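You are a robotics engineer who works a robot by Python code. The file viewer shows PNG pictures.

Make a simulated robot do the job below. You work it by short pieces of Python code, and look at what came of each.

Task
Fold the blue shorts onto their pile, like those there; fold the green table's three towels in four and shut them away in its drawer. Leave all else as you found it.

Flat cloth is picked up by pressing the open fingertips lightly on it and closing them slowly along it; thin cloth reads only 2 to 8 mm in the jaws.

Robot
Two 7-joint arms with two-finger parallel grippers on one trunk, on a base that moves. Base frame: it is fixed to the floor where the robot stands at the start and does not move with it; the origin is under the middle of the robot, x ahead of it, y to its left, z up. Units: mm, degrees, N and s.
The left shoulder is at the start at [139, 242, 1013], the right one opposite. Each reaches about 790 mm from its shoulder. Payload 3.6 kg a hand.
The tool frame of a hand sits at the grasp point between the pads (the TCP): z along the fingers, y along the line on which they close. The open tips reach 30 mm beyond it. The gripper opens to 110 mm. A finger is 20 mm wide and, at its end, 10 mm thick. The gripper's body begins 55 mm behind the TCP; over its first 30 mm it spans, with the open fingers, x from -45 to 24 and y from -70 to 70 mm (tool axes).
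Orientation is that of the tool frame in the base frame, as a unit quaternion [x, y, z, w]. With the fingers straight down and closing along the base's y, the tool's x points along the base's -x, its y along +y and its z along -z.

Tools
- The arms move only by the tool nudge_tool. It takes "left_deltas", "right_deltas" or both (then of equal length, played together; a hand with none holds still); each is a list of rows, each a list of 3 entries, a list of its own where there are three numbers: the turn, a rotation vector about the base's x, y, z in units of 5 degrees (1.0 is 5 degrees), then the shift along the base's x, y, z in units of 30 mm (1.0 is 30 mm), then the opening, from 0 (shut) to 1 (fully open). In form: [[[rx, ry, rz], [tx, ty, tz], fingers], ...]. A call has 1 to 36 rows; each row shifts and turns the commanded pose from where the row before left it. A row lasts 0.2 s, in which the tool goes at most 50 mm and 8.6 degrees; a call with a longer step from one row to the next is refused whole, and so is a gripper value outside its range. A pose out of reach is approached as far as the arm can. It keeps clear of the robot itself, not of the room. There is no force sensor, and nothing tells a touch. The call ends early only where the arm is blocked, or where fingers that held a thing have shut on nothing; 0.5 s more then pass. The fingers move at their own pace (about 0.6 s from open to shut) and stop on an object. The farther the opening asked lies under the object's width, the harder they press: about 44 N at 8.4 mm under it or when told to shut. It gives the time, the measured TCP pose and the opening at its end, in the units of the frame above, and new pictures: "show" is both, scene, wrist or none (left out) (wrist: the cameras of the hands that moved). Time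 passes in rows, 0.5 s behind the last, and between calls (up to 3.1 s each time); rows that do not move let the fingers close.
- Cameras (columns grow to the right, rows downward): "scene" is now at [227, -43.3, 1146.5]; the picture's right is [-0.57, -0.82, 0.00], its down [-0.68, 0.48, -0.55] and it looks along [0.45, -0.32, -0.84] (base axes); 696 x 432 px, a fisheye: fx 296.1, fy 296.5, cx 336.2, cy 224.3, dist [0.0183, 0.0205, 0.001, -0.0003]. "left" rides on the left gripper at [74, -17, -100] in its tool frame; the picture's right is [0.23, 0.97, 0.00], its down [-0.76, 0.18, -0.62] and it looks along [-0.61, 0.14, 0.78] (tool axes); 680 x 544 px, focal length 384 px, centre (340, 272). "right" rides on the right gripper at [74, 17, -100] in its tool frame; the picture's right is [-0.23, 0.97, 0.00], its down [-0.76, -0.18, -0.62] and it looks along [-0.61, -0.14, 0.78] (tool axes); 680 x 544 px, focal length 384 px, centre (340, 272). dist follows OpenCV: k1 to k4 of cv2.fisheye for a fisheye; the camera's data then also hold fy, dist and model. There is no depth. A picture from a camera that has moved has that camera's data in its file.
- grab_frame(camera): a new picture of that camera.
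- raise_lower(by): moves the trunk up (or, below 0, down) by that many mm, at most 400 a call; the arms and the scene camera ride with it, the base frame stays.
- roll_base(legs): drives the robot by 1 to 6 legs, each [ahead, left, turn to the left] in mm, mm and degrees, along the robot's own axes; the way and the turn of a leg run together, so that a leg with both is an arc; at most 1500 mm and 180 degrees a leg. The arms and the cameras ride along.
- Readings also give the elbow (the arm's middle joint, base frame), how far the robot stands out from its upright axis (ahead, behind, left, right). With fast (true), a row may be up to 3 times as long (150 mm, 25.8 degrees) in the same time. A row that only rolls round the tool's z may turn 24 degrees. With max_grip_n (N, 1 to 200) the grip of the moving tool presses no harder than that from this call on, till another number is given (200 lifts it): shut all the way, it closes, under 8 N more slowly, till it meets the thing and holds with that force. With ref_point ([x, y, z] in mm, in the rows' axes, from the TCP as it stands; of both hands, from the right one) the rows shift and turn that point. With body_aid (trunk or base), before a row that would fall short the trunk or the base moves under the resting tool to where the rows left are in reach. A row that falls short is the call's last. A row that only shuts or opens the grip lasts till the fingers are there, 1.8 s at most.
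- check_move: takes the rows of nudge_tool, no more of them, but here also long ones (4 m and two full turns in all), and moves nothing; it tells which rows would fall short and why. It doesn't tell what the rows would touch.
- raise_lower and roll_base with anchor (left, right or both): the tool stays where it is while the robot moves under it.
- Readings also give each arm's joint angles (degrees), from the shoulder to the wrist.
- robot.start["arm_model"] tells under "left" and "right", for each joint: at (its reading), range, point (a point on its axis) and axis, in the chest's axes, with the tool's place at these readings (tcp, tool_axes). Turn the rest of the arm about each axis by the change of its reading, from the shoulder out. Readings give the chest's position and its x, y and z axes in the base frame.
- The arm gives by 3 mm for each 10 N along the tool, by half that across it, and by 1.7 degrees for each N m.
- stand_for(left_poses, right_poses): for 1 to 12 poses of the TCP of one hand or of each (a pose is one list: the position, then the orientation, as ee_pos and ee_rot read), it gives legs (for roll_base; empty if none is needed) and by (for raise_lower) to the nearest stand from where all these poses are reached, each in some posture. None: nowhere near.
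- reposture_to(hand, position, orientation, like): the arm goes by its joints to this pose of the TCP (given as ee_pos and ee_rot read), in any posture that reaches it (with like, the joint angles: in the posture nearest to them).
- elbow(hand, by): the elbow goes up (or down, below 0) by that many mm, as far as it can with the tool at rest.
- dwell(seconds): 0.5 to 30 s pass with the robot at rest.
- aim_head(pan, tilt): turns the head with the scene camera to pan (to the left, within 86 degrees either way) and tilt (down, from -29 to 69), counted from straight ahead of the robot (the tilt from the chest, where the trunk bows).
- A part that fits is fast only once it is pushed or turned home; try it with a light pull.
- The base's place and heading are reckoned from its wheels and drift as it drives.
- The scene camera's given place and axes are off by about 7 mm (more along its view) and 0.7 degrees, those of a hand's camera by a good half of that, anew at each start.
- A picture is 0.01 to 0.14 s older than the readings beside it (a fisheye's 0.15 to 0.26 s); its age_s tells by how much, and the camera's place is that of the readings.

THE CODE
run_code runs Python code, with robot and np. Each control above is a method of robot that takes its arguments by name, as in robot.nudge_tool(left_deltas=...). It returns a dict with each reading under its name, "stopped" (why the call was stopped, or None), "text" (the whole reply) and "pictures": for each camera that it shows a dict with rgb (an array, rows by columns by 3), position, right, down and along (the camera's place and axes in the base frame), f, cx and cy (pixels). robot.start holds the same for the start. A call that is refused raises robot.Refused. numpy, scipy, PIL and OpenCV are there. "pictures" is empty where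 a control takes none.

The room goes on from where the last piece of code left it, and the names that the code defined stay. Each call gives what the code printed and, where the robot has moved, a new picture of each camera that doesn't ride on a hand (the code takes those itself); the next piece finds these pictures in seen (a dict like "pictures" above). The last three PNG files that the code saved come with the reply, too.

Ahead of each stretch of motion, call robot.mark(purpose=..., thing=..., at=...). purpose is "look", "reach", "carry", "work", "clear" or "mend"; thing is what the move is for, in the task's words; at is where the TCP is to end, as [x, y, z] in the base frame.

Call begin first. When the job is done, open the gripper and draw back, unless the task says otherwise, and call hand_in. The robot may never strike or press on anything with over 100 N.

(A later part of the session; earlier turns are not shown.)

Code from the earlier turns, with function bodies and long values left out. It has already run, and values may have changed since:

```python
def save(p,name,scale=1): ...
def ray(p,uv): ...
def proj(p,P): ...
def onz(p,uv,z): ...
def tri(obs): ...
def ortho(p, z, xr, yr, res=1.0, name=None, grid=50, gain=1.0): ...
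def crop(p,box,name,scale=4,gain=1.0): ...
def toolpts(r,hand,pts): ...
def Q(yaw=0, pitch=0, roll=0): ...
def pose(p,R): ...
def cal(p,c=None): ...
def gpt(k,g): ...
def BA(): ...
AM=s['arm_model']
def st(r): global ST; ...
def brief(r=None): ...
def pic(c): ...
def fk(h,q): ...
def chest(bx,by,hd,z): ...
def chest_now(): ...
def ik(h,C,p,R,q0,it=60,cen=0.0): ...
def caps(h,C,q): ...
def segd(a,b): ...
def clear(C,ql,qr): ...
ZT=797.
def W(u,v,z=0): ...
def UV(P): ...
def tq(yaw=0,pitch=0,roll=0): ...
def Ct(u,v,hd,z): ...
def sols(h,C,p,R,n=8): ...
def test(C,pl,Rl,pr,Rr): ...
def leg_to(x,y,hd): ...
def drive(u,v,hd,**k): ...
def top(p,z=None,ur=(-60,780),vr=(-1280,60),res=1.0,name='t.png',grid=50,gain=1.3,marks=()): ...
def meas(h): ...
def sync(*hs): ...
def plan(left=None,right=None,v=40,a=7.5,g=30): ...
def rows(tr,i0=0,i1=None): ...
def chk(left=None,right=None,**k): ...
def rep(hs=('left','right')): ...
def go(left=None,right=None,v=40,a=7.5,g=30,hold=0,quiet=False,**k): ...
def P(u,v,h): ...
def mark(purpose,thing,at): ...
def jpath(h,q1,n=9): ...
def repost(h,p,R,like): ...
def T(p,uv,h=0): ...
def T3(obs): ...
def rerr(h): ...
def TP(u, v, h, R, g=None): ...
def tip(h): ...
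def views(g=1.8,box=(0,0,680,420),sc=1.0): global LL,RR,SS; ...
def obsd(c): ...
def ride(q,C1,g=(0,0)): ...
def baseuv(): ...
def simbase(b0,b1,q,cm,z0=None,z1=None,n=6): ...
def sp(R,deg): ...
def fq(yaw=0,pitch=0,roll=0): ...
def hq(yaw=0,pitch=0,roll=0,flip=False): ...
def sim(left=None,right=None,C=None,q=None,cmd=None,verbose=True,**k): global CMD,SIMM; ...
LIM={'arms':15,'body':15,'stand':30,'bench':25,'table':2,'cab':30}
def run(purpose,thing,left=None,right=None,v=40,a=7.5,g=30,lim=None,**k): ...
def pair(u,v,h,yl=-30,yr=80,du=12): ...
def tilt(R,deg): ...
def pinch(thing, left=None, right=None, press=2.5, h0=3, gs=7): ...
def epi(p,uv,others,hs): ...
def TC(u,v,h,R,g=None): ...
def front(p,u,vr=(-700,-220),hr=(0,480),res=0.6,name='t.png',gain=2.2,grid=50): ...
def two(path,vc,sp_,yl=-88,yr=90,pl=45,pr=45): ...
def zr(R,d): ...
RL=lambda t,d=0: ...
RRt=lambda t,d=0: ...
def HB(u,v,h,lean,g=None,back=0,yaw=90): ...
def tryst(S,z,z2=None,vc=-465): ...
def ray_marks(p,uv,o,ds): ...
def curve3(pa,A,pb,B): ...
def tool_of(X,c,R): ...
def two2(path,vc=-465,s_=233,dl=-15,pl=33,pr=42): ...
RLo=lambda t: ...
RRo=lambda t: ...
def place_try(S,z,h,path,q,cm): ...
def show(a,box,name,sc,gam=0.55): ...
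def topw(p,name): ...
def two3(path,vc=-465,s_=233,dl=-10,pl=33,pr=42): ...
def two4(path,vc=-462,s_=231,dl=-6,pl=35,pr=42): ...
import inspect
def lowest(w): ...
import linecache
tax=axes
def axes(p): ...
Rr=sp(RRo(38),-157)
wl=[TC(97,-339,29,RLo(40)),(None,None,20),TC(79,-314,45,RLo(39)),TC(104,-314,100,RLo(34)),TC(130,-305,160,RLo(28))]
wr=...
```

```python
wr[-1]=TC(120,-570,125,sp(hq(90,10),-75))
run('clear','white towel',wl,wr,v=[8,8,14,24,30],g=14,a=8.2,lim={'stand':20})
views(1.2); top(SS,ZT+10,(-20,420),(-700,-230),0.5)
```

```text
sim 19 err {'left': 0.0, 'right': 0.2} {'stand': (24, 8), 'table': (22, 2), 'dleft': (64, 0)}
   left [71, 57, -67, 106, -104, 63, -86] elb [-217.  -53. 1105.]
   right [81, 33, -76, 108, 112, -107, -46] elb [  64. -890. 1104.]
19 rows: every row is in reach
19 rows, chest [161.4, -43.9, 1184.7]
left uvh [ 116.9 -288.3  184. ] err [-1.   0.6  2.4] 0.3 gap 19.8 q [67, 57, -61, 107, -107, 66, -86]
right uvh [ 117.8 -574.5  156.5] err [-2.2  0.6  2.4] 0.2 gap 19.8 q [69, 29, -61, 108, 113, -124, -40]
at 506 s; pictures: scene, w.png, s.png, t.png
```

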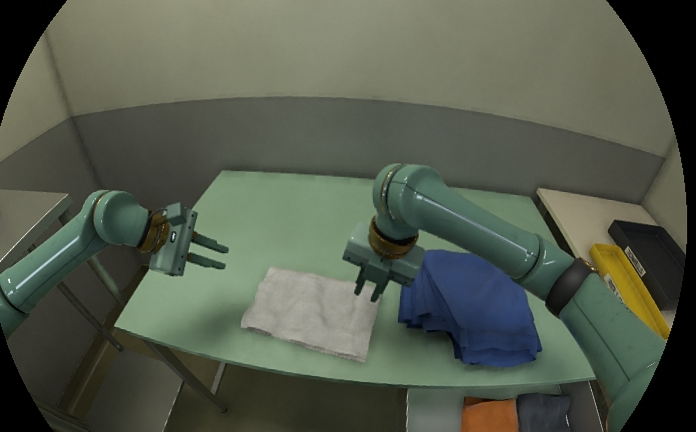

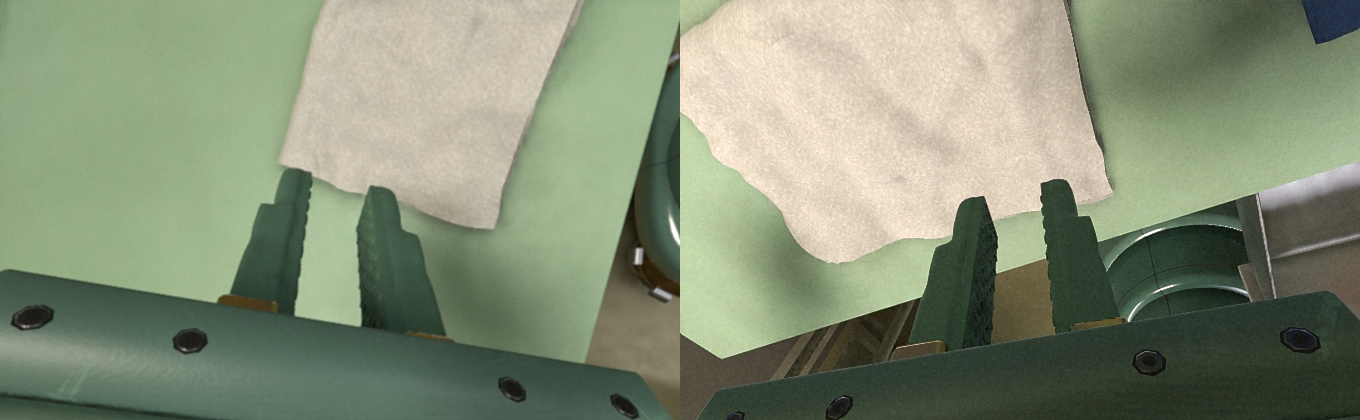

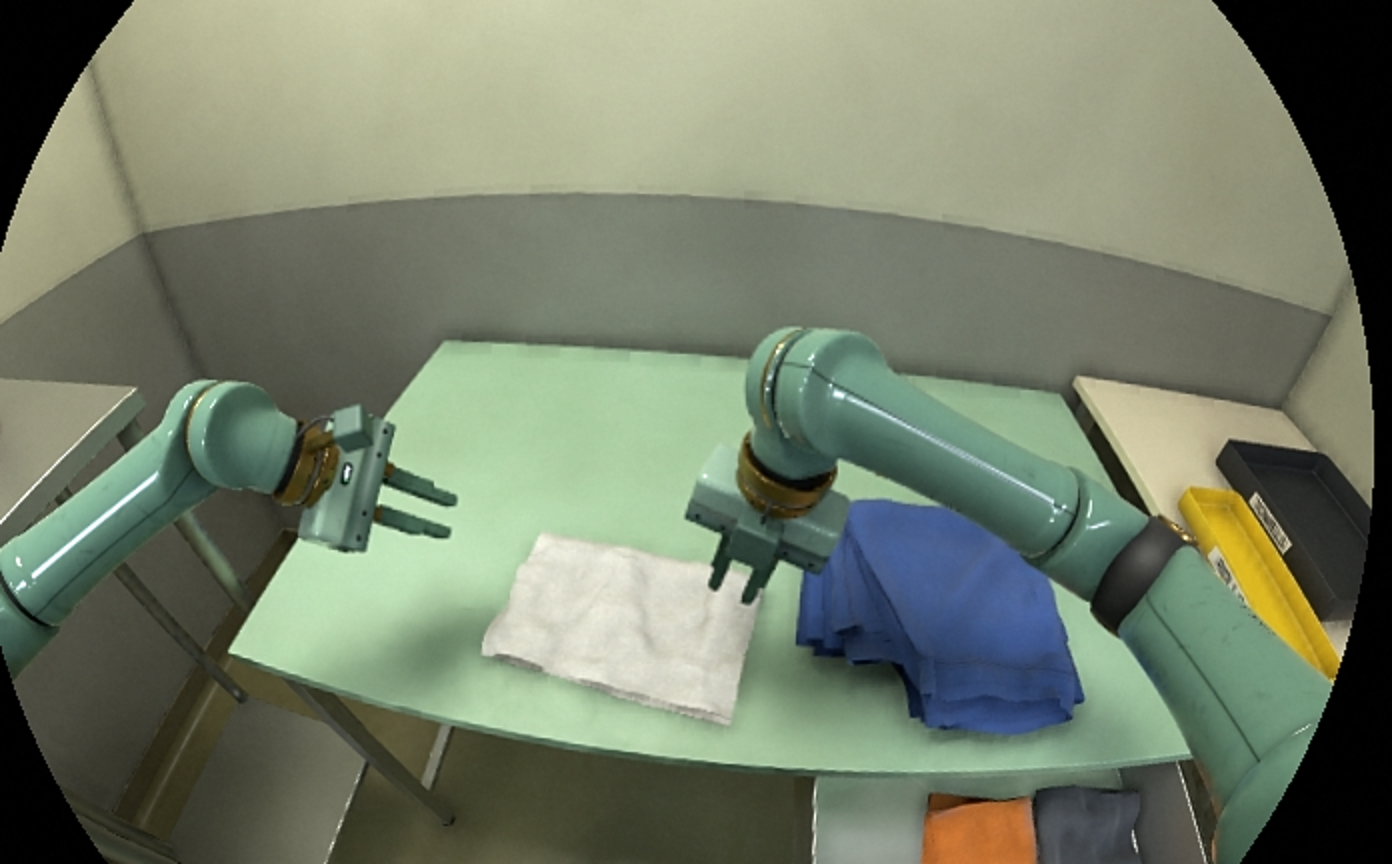

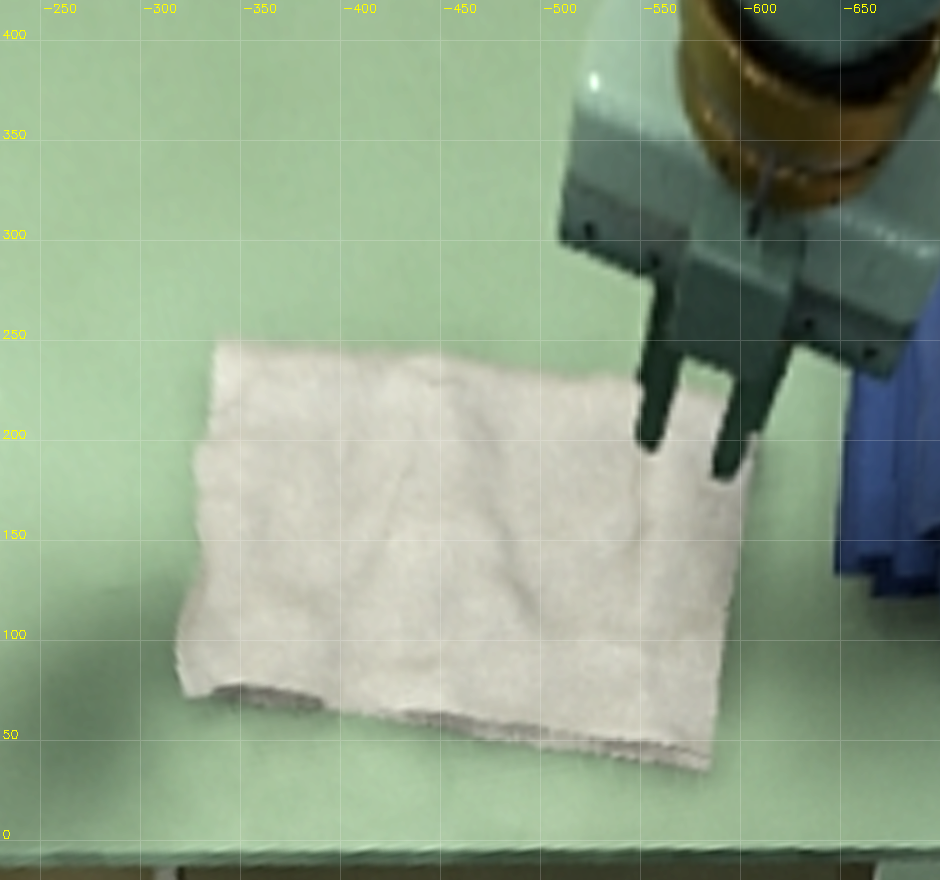

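```python
print(T(RR,[(432,192),(152,262),(385,2),(2,110)],9),T(LL,[(494,229),(279,164)],9))
print([j['range'] for j in robot.start['arm_model']['right']['joints']] if 'joints' in robot.start['arm_model']['right'] else robot.start['arm_model']['right'])
uc,vc,yw=146,-463,-6.5
wr=[TC(135,-520,115,hq(100),34),TC(144,-478,92,hq(40),52),TP(uc,vc,55,hq(yw),64)]
q=sim(None,wr+[TP(uc,vc,0,hq(yw)),TP(uc,vc,185,hq(yw)),TC(-15,-540,190,hq(20,0,8))],a=8.3); print(chk(None,wr+[TP(uc,vc,0,hq(yw))],a=8.3)['text'])
import re
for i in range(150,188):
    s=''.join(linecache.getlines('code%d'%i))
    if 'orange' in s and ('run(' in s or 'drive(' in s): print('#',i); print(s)
```

```text
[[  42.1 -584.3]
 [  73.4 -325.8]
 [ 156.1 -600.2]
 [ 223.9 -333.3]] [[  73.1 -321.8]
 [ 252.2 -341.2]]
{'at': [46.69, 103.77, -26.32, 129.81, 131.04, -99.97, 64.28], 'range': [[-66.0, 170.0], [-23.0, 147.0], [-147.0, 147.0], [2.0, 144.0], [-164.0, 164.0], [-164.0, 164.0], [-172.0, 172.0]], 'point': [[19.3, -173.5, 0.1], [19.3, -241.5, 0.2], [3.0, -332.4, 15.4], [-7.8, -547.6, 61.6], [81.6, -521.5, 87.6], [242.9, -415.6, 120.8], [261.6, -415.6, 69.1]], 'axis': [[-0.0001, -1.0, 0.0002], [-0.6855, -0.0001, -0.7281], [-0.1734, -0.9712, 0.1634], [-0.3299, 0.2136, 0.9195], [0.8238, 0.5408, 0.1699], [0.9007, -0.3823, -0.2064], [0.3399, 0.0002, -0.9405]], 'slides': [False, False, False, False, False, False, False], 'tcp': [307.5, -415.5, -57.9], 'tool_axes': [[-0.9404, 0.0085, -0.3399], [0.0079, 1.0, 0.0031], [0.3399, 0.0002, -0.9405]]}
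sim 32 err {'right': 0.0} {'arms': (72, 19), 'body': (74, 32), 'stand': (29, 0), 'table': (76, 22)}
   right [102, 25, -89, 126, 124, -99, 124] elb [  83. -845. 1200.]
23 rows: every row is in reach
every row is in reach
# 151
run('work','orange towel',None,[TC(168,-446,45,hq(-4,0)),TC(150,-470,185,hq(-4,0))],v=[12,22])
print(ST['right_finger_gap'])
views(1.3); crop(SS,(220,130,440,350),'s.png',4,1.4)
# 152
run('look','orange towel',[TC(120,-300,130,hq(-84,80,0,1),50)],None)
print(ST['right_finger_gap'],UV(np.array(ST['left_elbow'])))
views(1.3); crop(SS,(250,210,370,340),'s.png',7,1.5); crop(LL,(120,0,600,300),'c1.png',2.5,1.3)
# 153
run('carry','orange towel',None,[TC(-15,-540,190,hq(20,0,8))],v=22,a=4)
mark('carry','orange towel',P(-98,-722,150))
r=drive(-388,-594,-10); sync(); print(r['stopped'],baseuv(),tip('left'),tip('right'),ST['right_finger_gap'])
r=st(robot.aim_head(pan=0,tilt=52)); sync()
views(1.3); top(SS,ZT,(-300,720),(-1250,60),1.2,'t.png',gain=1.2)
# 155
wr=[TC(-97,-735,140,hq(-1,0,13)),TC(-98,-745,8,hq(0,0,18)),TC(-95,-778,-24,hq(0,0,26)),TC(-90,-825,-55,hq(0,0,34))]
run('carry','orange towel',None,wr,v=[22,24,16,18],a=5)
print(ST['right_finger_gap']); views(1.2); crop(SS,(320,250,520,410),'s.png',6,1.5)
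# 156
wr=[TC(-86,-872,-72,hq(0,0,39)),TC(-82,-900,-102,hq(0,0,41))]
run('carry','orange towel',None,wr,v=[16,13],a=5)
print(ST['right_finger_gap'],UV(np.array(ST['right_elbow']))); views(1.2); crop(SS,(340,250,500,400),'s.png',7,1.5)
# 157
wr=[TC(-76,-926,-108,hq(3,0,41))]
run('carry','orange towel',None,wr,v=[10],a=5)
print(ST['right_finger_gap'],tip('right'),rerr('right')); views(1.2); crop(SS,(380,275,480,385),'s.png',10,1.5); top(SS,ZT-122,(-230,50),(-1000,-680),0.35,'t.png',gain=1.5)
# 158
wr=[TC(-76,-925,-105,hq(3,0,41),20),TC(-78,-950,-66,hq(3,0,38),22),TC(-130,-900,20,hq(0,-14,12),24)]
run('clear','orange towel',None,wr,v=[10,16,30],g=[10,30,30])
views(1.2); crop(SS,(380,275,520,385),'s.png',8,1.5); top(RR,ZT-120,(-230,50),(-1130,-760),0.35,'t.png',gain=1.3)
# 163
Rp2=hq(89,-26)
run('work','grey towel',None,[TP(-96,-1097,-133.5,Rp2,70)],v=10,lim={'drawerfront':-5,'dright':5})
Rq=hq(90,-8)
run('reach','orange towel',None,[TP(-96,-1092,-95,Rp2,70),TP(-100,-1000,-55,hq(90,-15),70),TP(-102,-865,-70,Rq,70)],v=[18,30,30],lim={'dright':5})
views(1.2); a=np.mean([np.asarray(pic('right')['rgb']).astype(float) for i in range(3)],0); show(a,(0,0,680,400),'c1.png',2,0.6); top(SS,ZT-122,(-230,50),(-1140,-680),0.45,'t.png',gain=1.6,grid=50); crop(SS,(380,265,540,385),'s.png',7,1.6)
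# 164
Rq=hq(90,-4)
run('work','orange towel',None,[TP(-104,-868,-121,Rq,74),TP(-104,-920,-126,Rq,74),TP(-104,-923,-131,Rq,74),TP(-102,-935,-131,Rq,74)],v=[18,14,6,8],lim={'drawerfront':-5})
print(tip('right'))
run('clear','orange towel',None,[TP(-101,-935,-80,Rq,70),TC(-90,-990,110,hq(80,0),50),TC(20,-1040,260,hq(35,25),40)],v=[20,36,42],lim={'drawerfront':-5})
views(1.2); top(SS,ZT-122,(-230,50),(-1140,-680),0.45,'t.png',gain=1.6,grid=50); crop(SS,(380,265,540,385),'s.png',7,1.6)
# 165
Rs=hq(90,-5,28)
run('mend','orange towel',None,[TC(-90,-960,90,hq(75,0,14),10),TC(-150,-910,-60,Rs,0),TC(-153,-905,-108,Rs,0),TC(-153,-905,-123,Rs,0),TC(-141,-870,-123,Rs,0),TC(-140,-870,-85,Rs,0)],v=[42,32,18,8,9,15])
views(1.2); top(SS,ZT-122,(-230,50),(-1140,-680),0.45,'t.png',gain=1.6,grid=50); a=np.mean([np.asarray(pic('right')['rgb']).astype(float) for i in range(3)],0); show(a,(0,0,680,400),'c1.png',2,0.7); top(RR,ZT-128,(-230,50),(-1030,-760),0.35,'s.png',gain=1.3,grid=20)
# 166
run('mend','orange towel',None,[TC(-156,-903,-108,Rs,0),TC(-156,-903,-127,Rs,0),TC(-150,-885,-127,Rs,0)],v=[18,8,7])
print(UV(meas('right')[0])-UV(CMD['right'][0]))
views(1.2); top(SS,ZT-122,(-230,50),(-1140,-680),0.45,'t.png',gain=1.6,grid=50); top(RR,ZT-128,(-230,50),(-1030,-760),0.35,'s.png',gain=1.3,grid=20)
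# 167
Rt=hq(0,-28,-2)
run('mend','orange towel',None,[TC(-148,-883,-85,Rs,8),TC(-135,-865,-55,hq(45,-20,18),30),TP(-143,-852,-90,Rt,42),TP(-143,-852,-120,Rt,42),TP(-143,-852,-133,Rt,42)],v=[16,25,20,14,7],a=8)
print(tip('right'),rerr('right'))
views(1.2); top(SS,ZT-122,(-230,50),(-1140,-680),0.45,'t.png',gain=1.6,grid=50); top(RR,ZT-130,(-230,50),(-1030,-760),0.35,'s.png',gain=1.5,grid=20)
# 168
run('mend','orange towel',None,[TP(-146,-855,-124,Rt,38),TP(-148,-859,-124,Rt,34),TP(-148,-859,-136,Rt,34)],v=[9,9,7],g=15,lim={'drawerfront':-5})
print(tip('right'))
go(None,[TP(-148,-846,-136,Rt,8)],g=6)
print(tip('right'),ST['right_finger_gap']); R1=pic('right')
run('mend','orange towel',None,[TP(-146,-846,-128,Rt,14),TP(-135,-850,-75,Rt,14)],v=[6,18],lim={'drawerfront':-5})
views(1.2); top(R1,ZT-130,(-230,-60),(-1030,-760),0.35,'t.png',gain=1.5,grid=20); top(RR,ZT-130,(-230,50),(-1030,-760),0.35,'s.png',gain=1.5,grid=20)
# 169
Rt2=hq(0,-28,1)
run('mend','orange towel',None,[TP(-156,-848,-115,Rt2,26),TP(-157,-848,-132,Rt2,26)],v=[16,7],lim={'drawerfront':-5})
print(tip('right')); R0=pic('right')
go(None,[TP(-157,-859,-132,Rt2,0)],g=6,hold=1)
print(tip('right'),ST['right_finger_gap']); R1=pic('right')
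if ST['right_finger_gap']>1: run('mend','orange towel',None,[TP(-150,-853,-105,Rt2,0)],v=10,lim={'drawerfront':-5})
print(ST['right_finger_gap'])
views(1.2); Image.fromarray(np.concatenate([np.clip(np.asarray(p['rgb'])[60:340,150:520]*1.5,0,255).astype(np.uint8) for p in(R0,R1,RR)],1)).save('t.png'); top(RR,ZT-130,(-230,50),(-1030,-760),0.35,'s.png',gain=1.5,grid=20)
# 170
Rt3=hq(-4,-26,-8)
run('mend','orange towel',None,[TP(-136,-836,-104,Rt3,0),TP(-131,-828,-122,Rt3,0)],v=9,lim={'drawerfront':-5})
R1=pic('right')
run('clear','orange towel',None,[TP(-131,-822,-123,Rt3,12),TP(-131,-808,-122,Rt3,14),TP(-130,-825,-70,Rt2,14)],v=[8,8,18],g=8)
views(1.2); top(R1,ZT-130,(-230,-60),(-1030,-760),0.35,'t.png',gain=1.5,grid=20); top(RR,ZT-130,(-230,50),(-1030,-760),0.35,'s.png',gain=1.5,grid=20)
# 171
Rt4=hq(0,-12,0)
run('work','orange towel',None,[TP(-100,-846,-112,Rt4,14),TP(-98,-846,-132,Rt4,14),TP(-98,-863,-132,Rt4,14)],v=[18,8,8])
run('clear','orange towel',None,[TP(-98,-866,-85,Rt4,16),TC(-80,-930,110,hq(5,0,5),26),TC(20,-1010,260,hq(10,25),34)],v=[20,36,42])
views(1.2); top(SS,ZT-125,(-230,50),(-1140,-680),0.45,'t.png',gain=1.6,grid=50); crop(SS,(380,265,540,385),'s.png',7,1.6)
at 506 s; pictures: scene
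```

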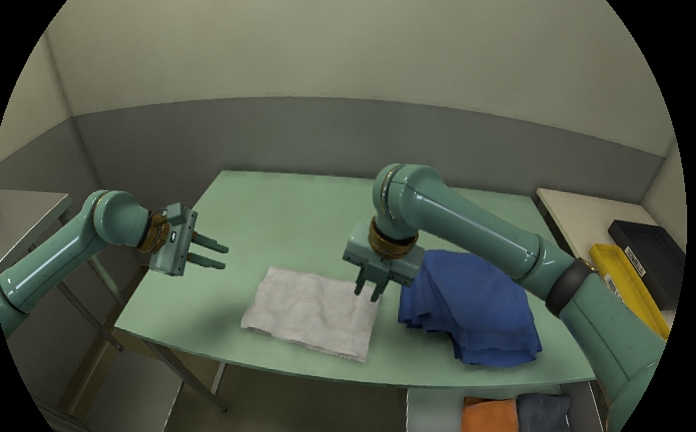

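```python
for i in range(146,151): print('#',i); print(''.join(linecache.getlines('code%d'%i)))
uc,vc,yw=147,-464,-6.5
wr=[TC(135,-525,112,hq(100),34),TC(144,-482,90,hq(40),52),TP(uc,vc,55,hq(yw),64)]
run('reach','white towel',None,wr,a=8.3)
views(1.2); top(RR,ZT+10,(0,320),(-650,-280),0.4,marks=[tip('right')],gain=1.0); print(tip('right'))
```

```text
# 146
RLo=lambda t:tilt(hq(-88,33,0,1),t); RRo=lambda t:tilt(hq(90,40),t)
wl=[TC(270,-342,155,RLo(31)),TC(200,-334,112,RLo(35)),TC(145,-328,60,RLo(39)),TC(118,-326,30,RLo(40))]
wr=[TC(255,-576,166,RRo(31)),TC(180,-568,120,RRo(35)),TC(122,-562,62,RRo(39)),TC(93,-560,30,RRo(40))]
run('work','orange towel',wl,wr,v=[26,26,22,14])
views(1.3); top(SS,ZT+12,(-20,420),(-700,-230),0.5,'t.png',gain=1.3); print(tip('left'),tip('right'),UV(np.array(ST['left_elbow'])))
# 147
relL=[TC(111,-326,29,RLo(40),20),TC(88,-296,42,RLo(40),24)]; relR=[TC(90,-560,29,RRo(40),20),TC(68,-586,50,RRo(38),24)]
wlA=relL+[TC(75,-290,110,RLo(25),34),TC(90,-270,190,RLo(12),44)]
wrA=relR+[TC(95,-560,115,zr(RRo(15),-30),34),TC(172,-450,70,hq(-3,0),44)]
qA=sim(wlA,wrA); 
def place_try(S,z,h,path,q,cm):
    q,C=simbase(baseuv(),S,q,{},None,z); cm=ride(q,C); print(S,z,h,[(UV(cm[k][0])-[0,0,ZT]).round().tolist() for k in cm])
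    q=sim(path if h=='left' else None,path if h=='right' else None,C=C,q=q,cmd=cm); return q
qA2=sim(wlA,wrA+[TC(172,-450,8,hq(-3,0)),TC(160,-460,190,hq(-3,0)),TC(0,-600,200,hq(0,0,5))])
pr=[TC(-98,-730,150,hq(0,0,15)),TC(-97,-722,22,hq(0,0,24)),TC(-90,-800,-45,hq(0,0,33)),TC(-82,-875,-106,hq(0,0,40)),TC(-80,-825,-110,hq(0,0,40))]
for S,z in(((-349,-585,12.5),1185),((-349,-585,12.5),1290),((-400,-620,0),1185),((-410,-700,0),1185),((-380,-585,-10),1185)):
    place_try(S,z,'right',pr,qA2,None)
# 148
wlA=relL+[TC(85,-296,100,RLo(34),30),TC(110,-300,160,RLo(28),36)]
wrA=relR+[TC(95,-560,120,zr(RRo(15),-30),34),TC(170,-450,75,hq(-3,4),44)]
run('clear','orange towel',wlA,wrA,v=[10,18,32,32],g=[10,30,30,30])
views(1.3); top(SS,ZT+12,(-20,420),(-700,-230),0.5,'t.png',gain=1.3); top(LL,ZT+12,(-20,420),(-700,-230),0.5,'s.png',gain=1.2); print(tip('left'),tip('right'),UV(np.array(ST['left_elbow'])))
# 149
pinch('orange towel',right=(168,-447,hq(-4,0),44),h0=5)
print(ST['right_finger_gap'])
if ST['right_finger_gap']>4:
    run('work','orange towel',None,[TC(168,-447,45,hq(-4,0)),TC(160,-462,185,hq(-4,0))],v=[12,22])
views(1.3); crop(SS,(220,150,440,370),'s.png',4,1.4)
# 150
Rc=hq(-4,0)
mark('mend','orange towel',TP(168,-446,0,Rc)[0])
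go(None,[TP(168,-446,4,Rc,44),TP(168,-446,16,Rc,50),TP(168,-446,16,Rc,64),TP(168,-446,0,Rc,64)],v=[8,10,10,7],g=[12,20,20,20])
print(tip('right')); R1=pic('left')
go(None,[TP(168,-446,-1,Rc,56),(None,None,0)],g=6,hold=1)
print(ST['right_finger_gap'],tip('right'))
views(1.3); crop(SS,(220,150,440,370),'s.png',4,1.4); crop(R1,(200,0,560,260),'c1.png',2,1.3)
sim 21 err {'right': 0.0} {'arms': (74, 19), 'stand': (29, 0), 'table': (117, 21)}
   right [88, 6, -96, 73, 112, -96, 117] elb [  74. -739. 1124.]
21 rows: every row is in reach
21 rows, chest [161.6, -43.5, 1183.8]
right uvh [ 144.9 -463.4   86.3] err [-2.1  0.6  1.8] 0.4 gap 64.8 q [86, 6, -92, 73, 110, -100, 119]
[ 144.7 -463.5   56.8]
at 511 s; pictures: scene, w.png, s.png, t.png
```

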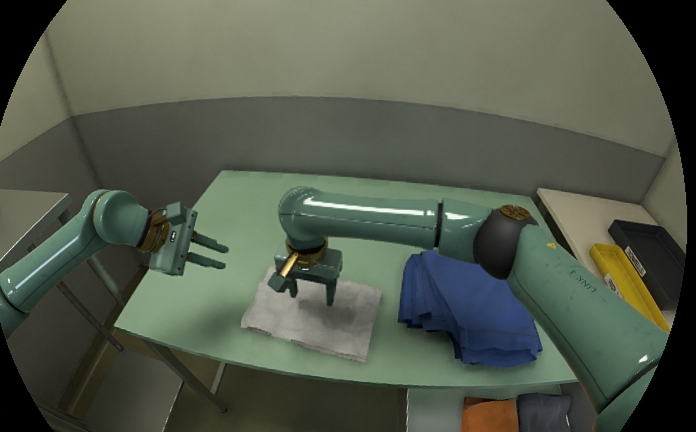

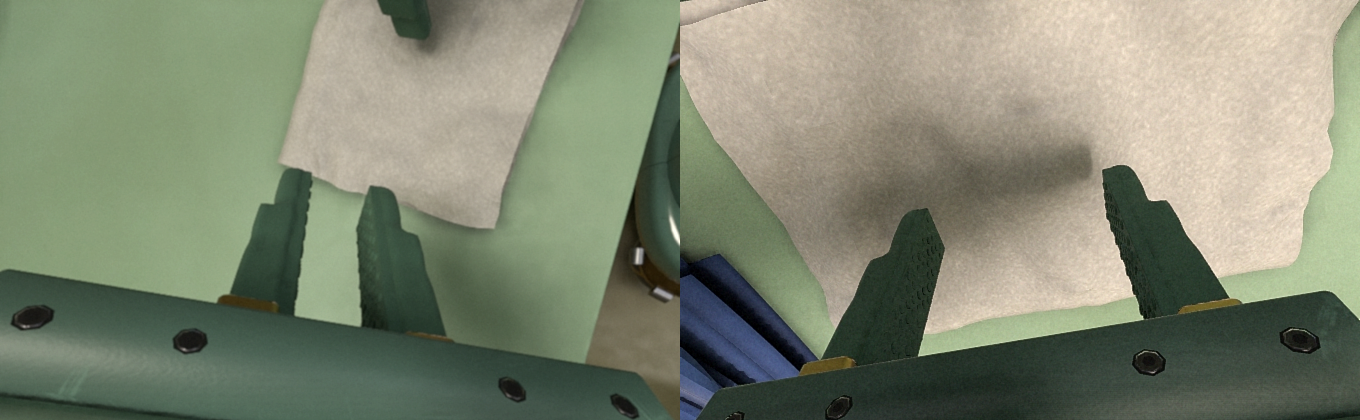

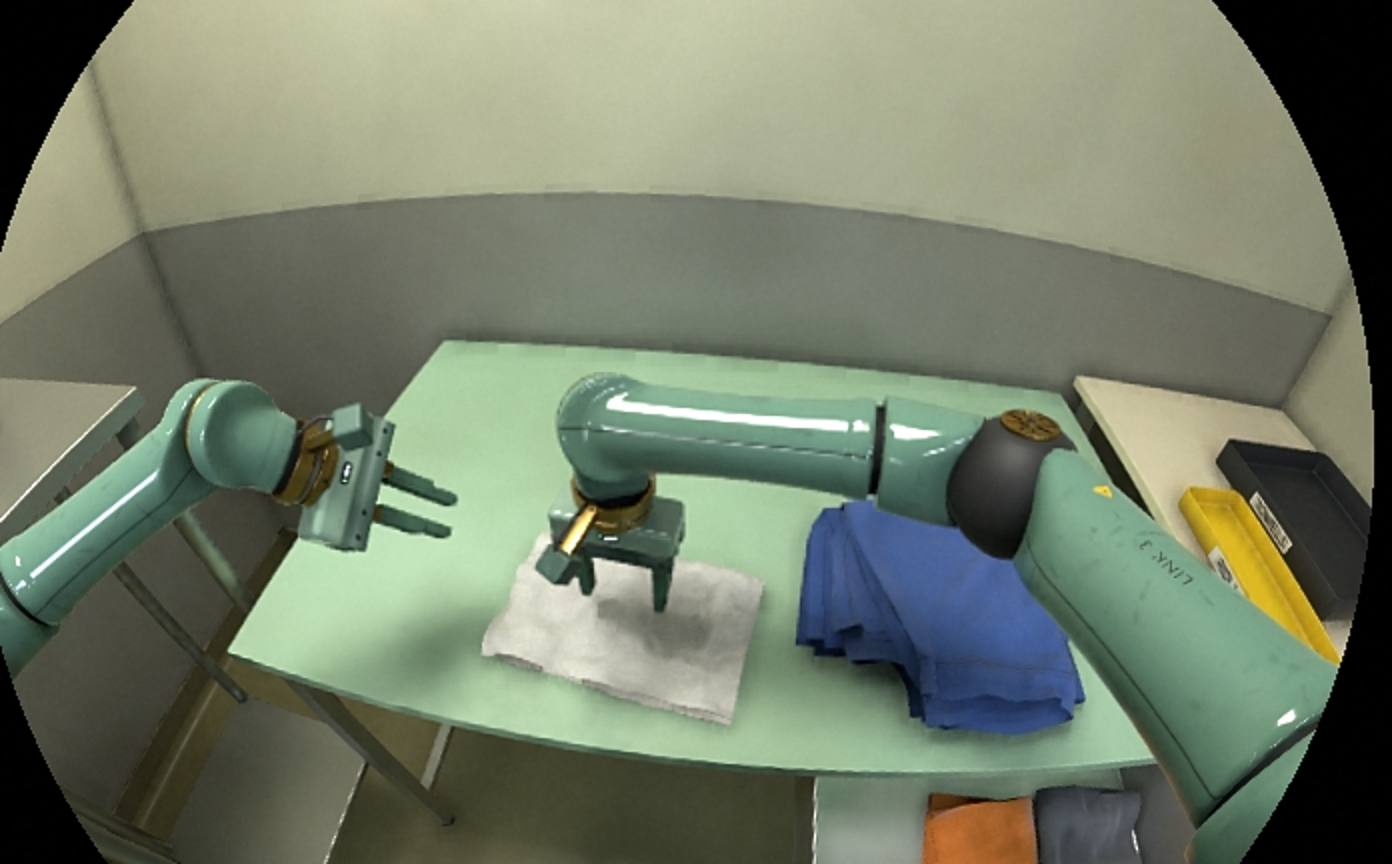

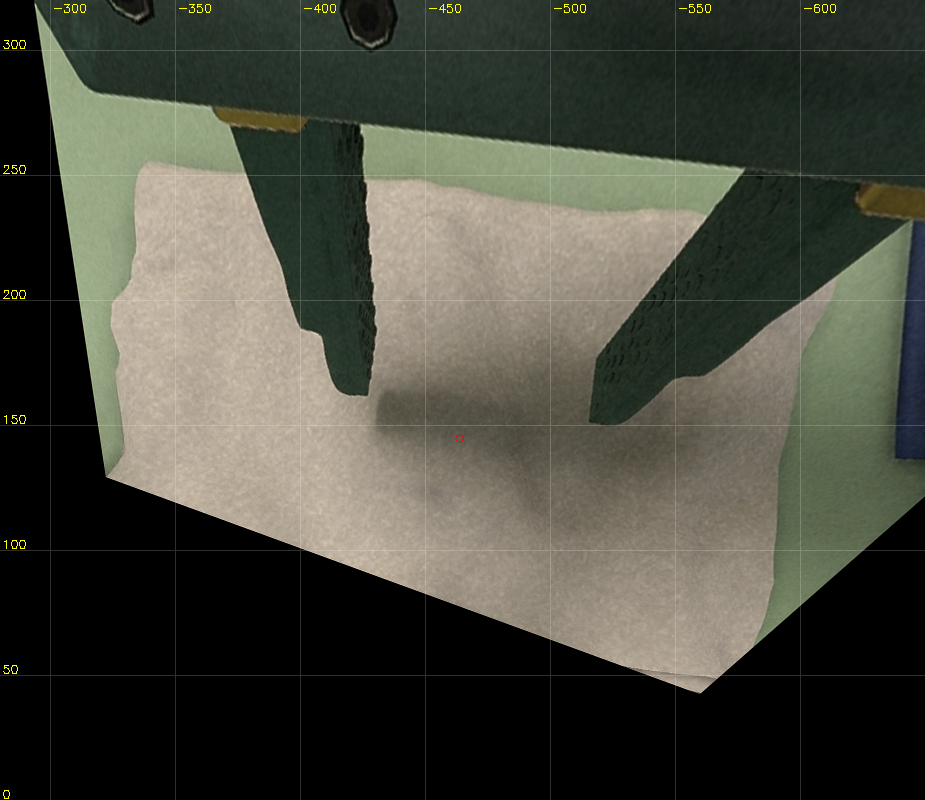

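```python
uc,vc=151,-462; Rc=hq(-6)
run('reach','white towel',None,[TP(uc,vc,18,Rc,64),TP(uc,vc,0,Rc,64)],v=[20,7])
print(tip('right'),rerr('right'))
mark('work','white towel',TP(uc,vc,-1,Rc)[0])
go(None,[TP(uc,vc,-1,Rc,56),(None,None,0)],g=6,hold=1)
print(ST['right_finger_gap'],tip('right'))
views(1.2); crop(SS,(220,220,420,380),'s.png',6,1.3); top(SS,ZT+10,(-20,320),(-700,-230),0.5)
```

```text
sim 5 err {'right': 0.0} {'arms': (77, 0), 'stand': (29, 5), 'table': (63, 5)}
   right [79, 3, -91, 66, 102, -96, 112] elb [  58. -730. 1074.]
5 rows: every row is in reach
5 rows, chest [160.8, -44.0, 1184.0]
right uvh [ 148.8 -461.1   36.4] err [-2.2  0.9  6.9] 0.2 gap 61.9 q [80, 4, -93, 67, 104, -95, 112]
[ 148.7 -461.     6.9] [ 0.13  0.1  -0.19]
12 rows, chest [160.6, -43.9, 1183.9]
right uvh [ 148.7 -460.6   36.4] err [-2.3  1.4  7.9] 0.4 gap 3.0 q [80, 4, -93, 67, 103, -95, 113]
3.0 [ 148.9 -460.5    6.8]
at 517 s; pictures: scene, w.png, s.png, t.png
```

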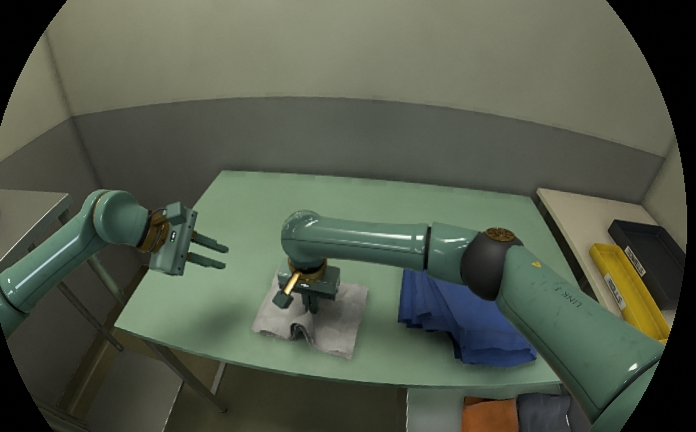

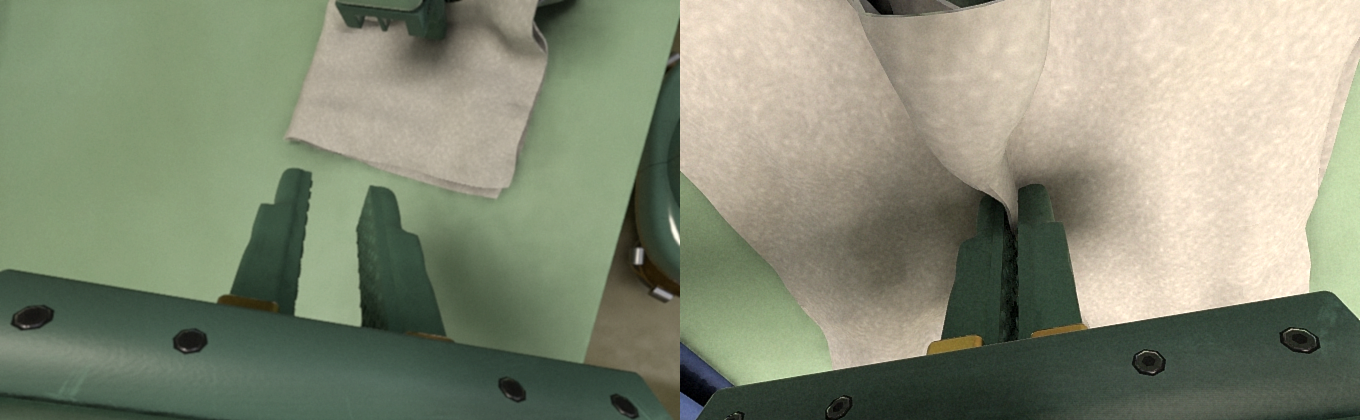

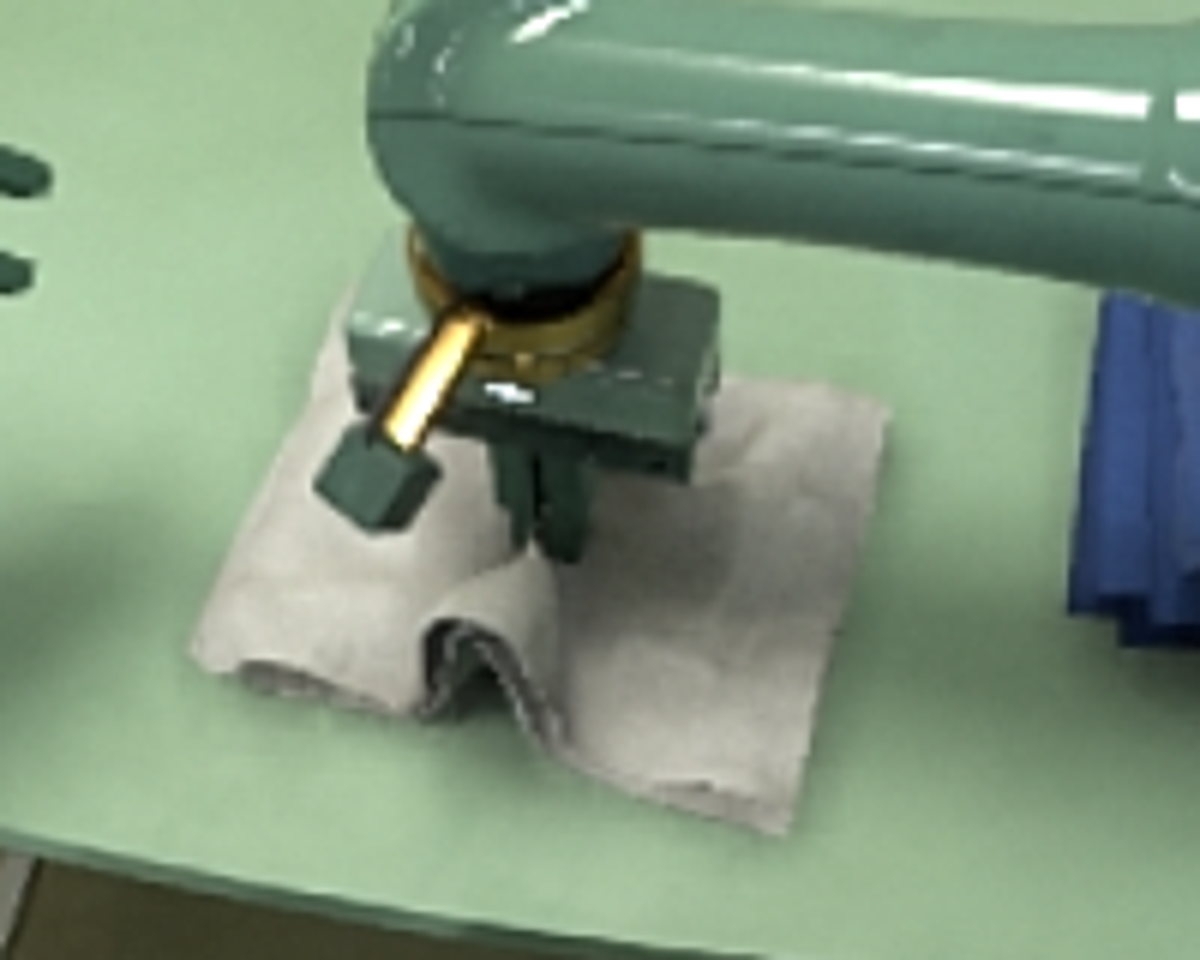

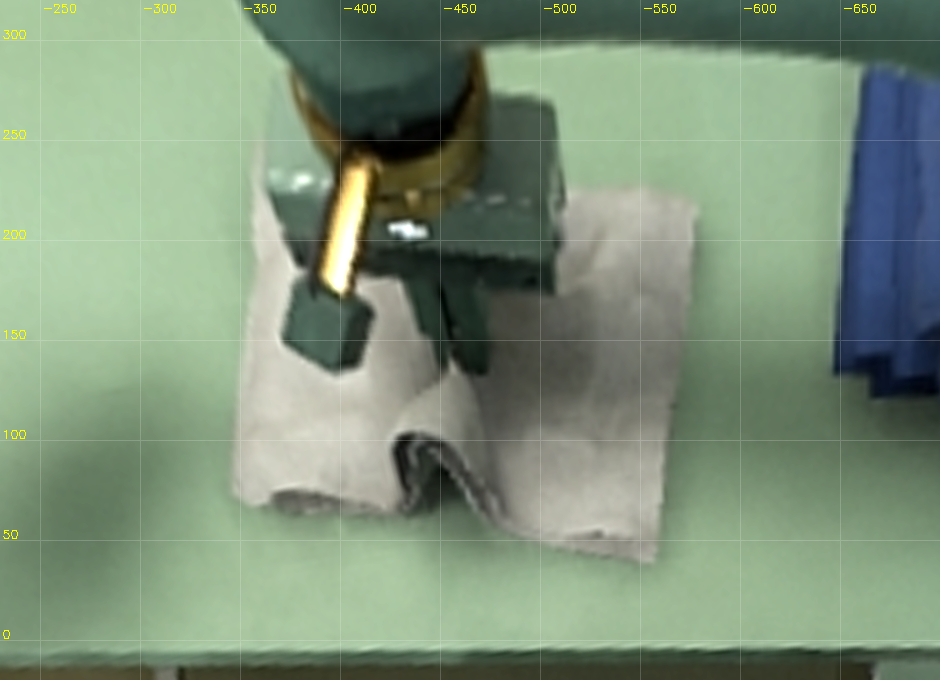

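```python
run('work','white towel',None,[TC(uc,vc,55,Rc)],v=[11])
print(ST['right_finger_gap'])
views(1.2); crop(SS,(220,220,420,380),'s.png',6,1.3)
```

```text
sim 6 err {'right': 0.0} {'arms': (76, 6), 'stand': (29, 0), 'table': (62, 0)}
   right [84, 5, -89, 71, 109, -102, 117] elb [  68. -737. 1104.]
6 rows: every row is in reach
6 rows, chest [161.5, -43.2, 1183.8]
right uvh [ 148.9 -461.4   86.6] err [-2.1  0.6  2.1] 0.1 gap 3.0 q [86, 6, -91, 72, 110, -101, 117]
3.0
at 519 s; pictures: scene, w.png, s.png
```

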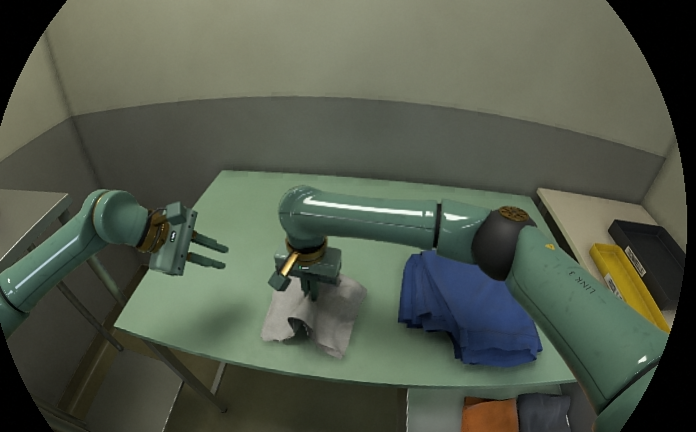

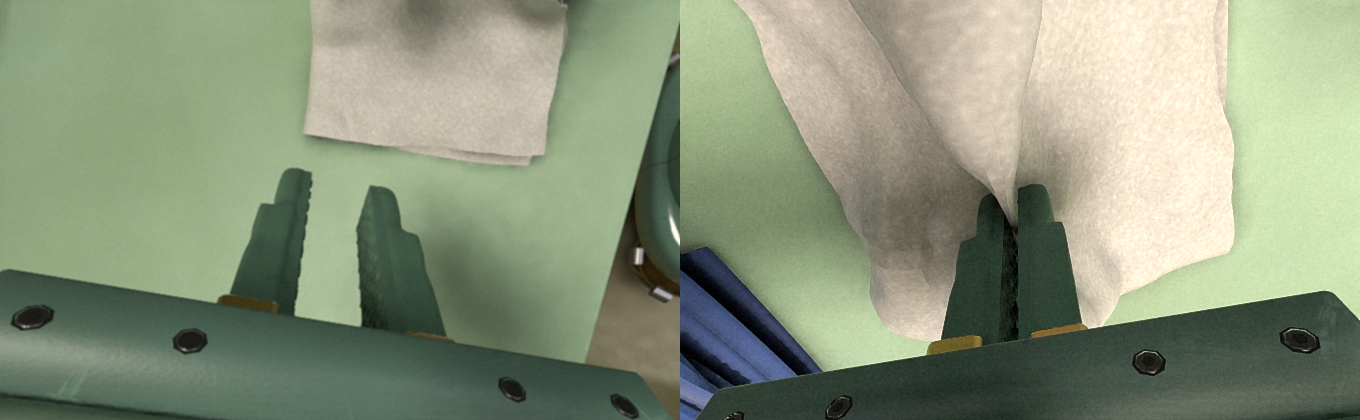

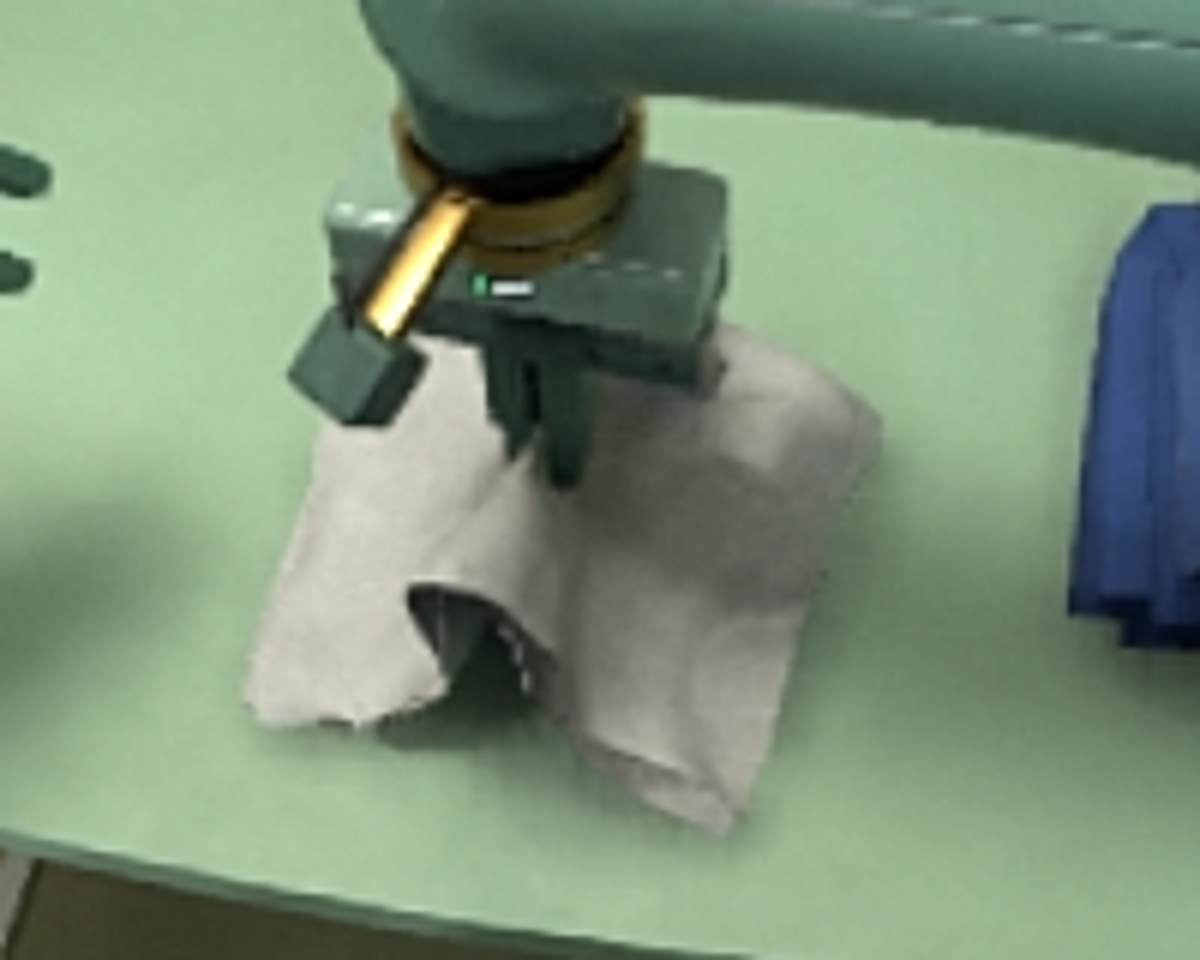

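```python
run('work','white towel',None,[TC(uc-2,vc-1,120,Rc),TC(135,-475,185,Rc)],v=[16,20])
print(ST['right_finger_gap'])
views(1.2); crop(SS,(220,170,420,350),'s.png',5,1.3)
```

```text
sim 8 err {'right': 0.0} {'arms': (75, 1), 'stand': (28, 0), 'table': (117, 0)}
   right [102, 10, -90, 82, 129, -110, 127] elb [  83. -760. 1198.]
8 rows: every row is in reach
8 rows, chest [161.4, -43.4, 1185.3]
right uvh [ 133.3 -474.7  215.9] err [-1.7  0.3  1.4] 0.3 gap 3.0 q [100, 10, -89, 83, 128, -112, 129]
3.0
at 521 s; pictures: scene, w.png, s.png
```

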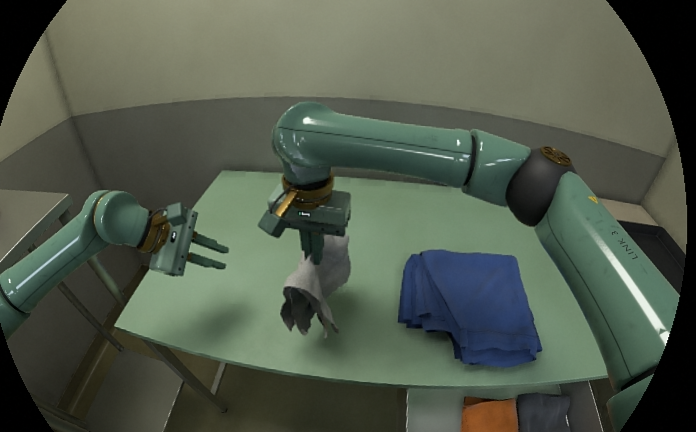

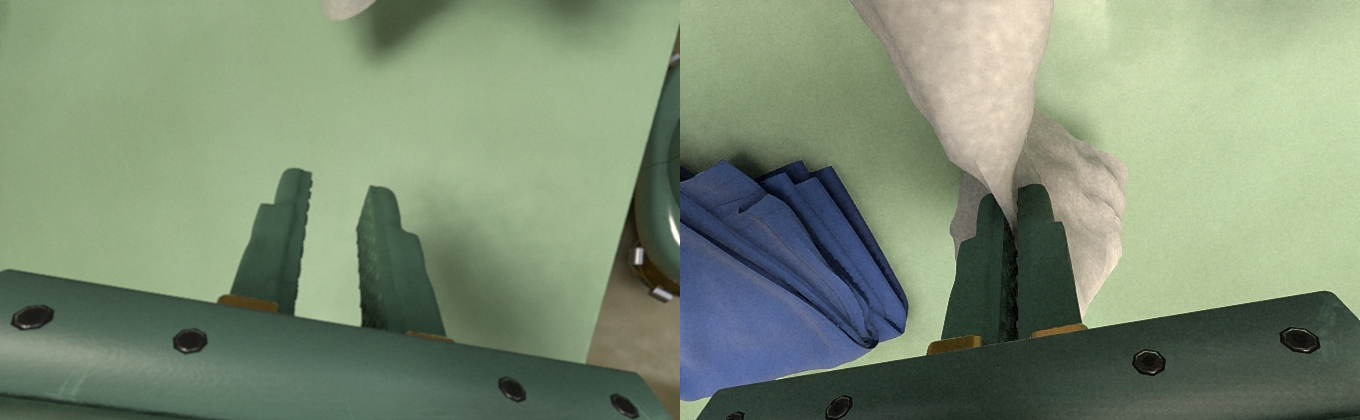

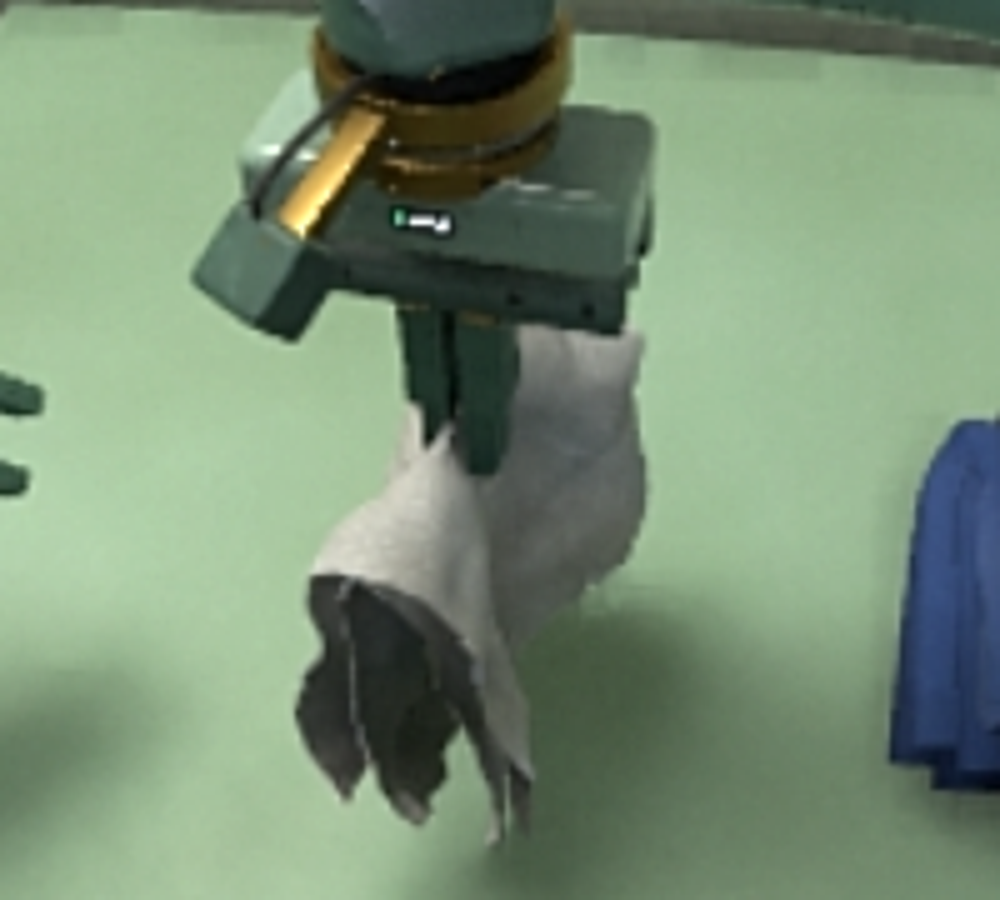

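```python
run('carry','white towel',None,[TC(-15,-540,190,hq(20,0,8))],v=22,a=4)
q={h:np.array(ST[h+'_joint angles']) for h in AM}
q2,C2=simbase(baseuv(),(-388,-594,-10),q,{},None,1185); print(baseuv(),ST['right_finger_gap'])
if ST['right_finger_gap']>2.5:
    mark('carry','white towel',P(-98,-722,150))
    r=drive(-388,-594,-10); sync(); print(r['stopped'],baseuv(),tip('left'),tip('right'),ST['right_finger_gap'])
    r=st(robot.aim_head(pan=0,tilt=52)); sync()
views(1.3); top(SS,ZT,(-300,720),(-1250,60),1.2,'t.png',gain=1.2)
```

```text
sim 8 err {'right': 0.0} {'arms': (96, 1), 'body': (74, 8), 'stand': (29, 8)}
   right [103, 25, -90, 126, 124, -98, 123] elb [  83. -845. 1205.]
8 rows: every row is in reach
8 rows, chest [161.4, -43.6, 1185.1]
right uvh [ -16.1 -543.3  220.9] err [-2.5  0.6  1.7] 0.6 gap 3.0 q [97, 24, -84, 126, 125, -106, 129]
 base ([], (156, 70), {'stand': 82, 'bench': 360, 'table': 176, 'cab': 275, 'trays': 344, 'drawerfront': 260, 'dleft': 218, 'dright': 392, 'dfloor': 346}) ([], (156, 70), {'stand': 129, 'bench': 329, 'table': 176, 'cab': 317, 'trays': 308, 'drawerfront': 246, 'dleft': 213, 'dright': 372, 'dfloor': 343})
(np.float64(-354.1420117485565), np.float64(-588.566636426739), 12.5) 3.0
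leg [-34.2  -4.7 -22.5] want [ 74.7 -72.5] -4.5 got [75.9, -70.6, -4.4]
None (np.float64(-386.6464412134438), np.float64(-592.2682664949888), -9.9) [ 166.8 -516.4  157.6] [ -58.9 -676.9  191.6] 3.0
at 528 s; pictures: scene, w.png, s.png, t.png
```

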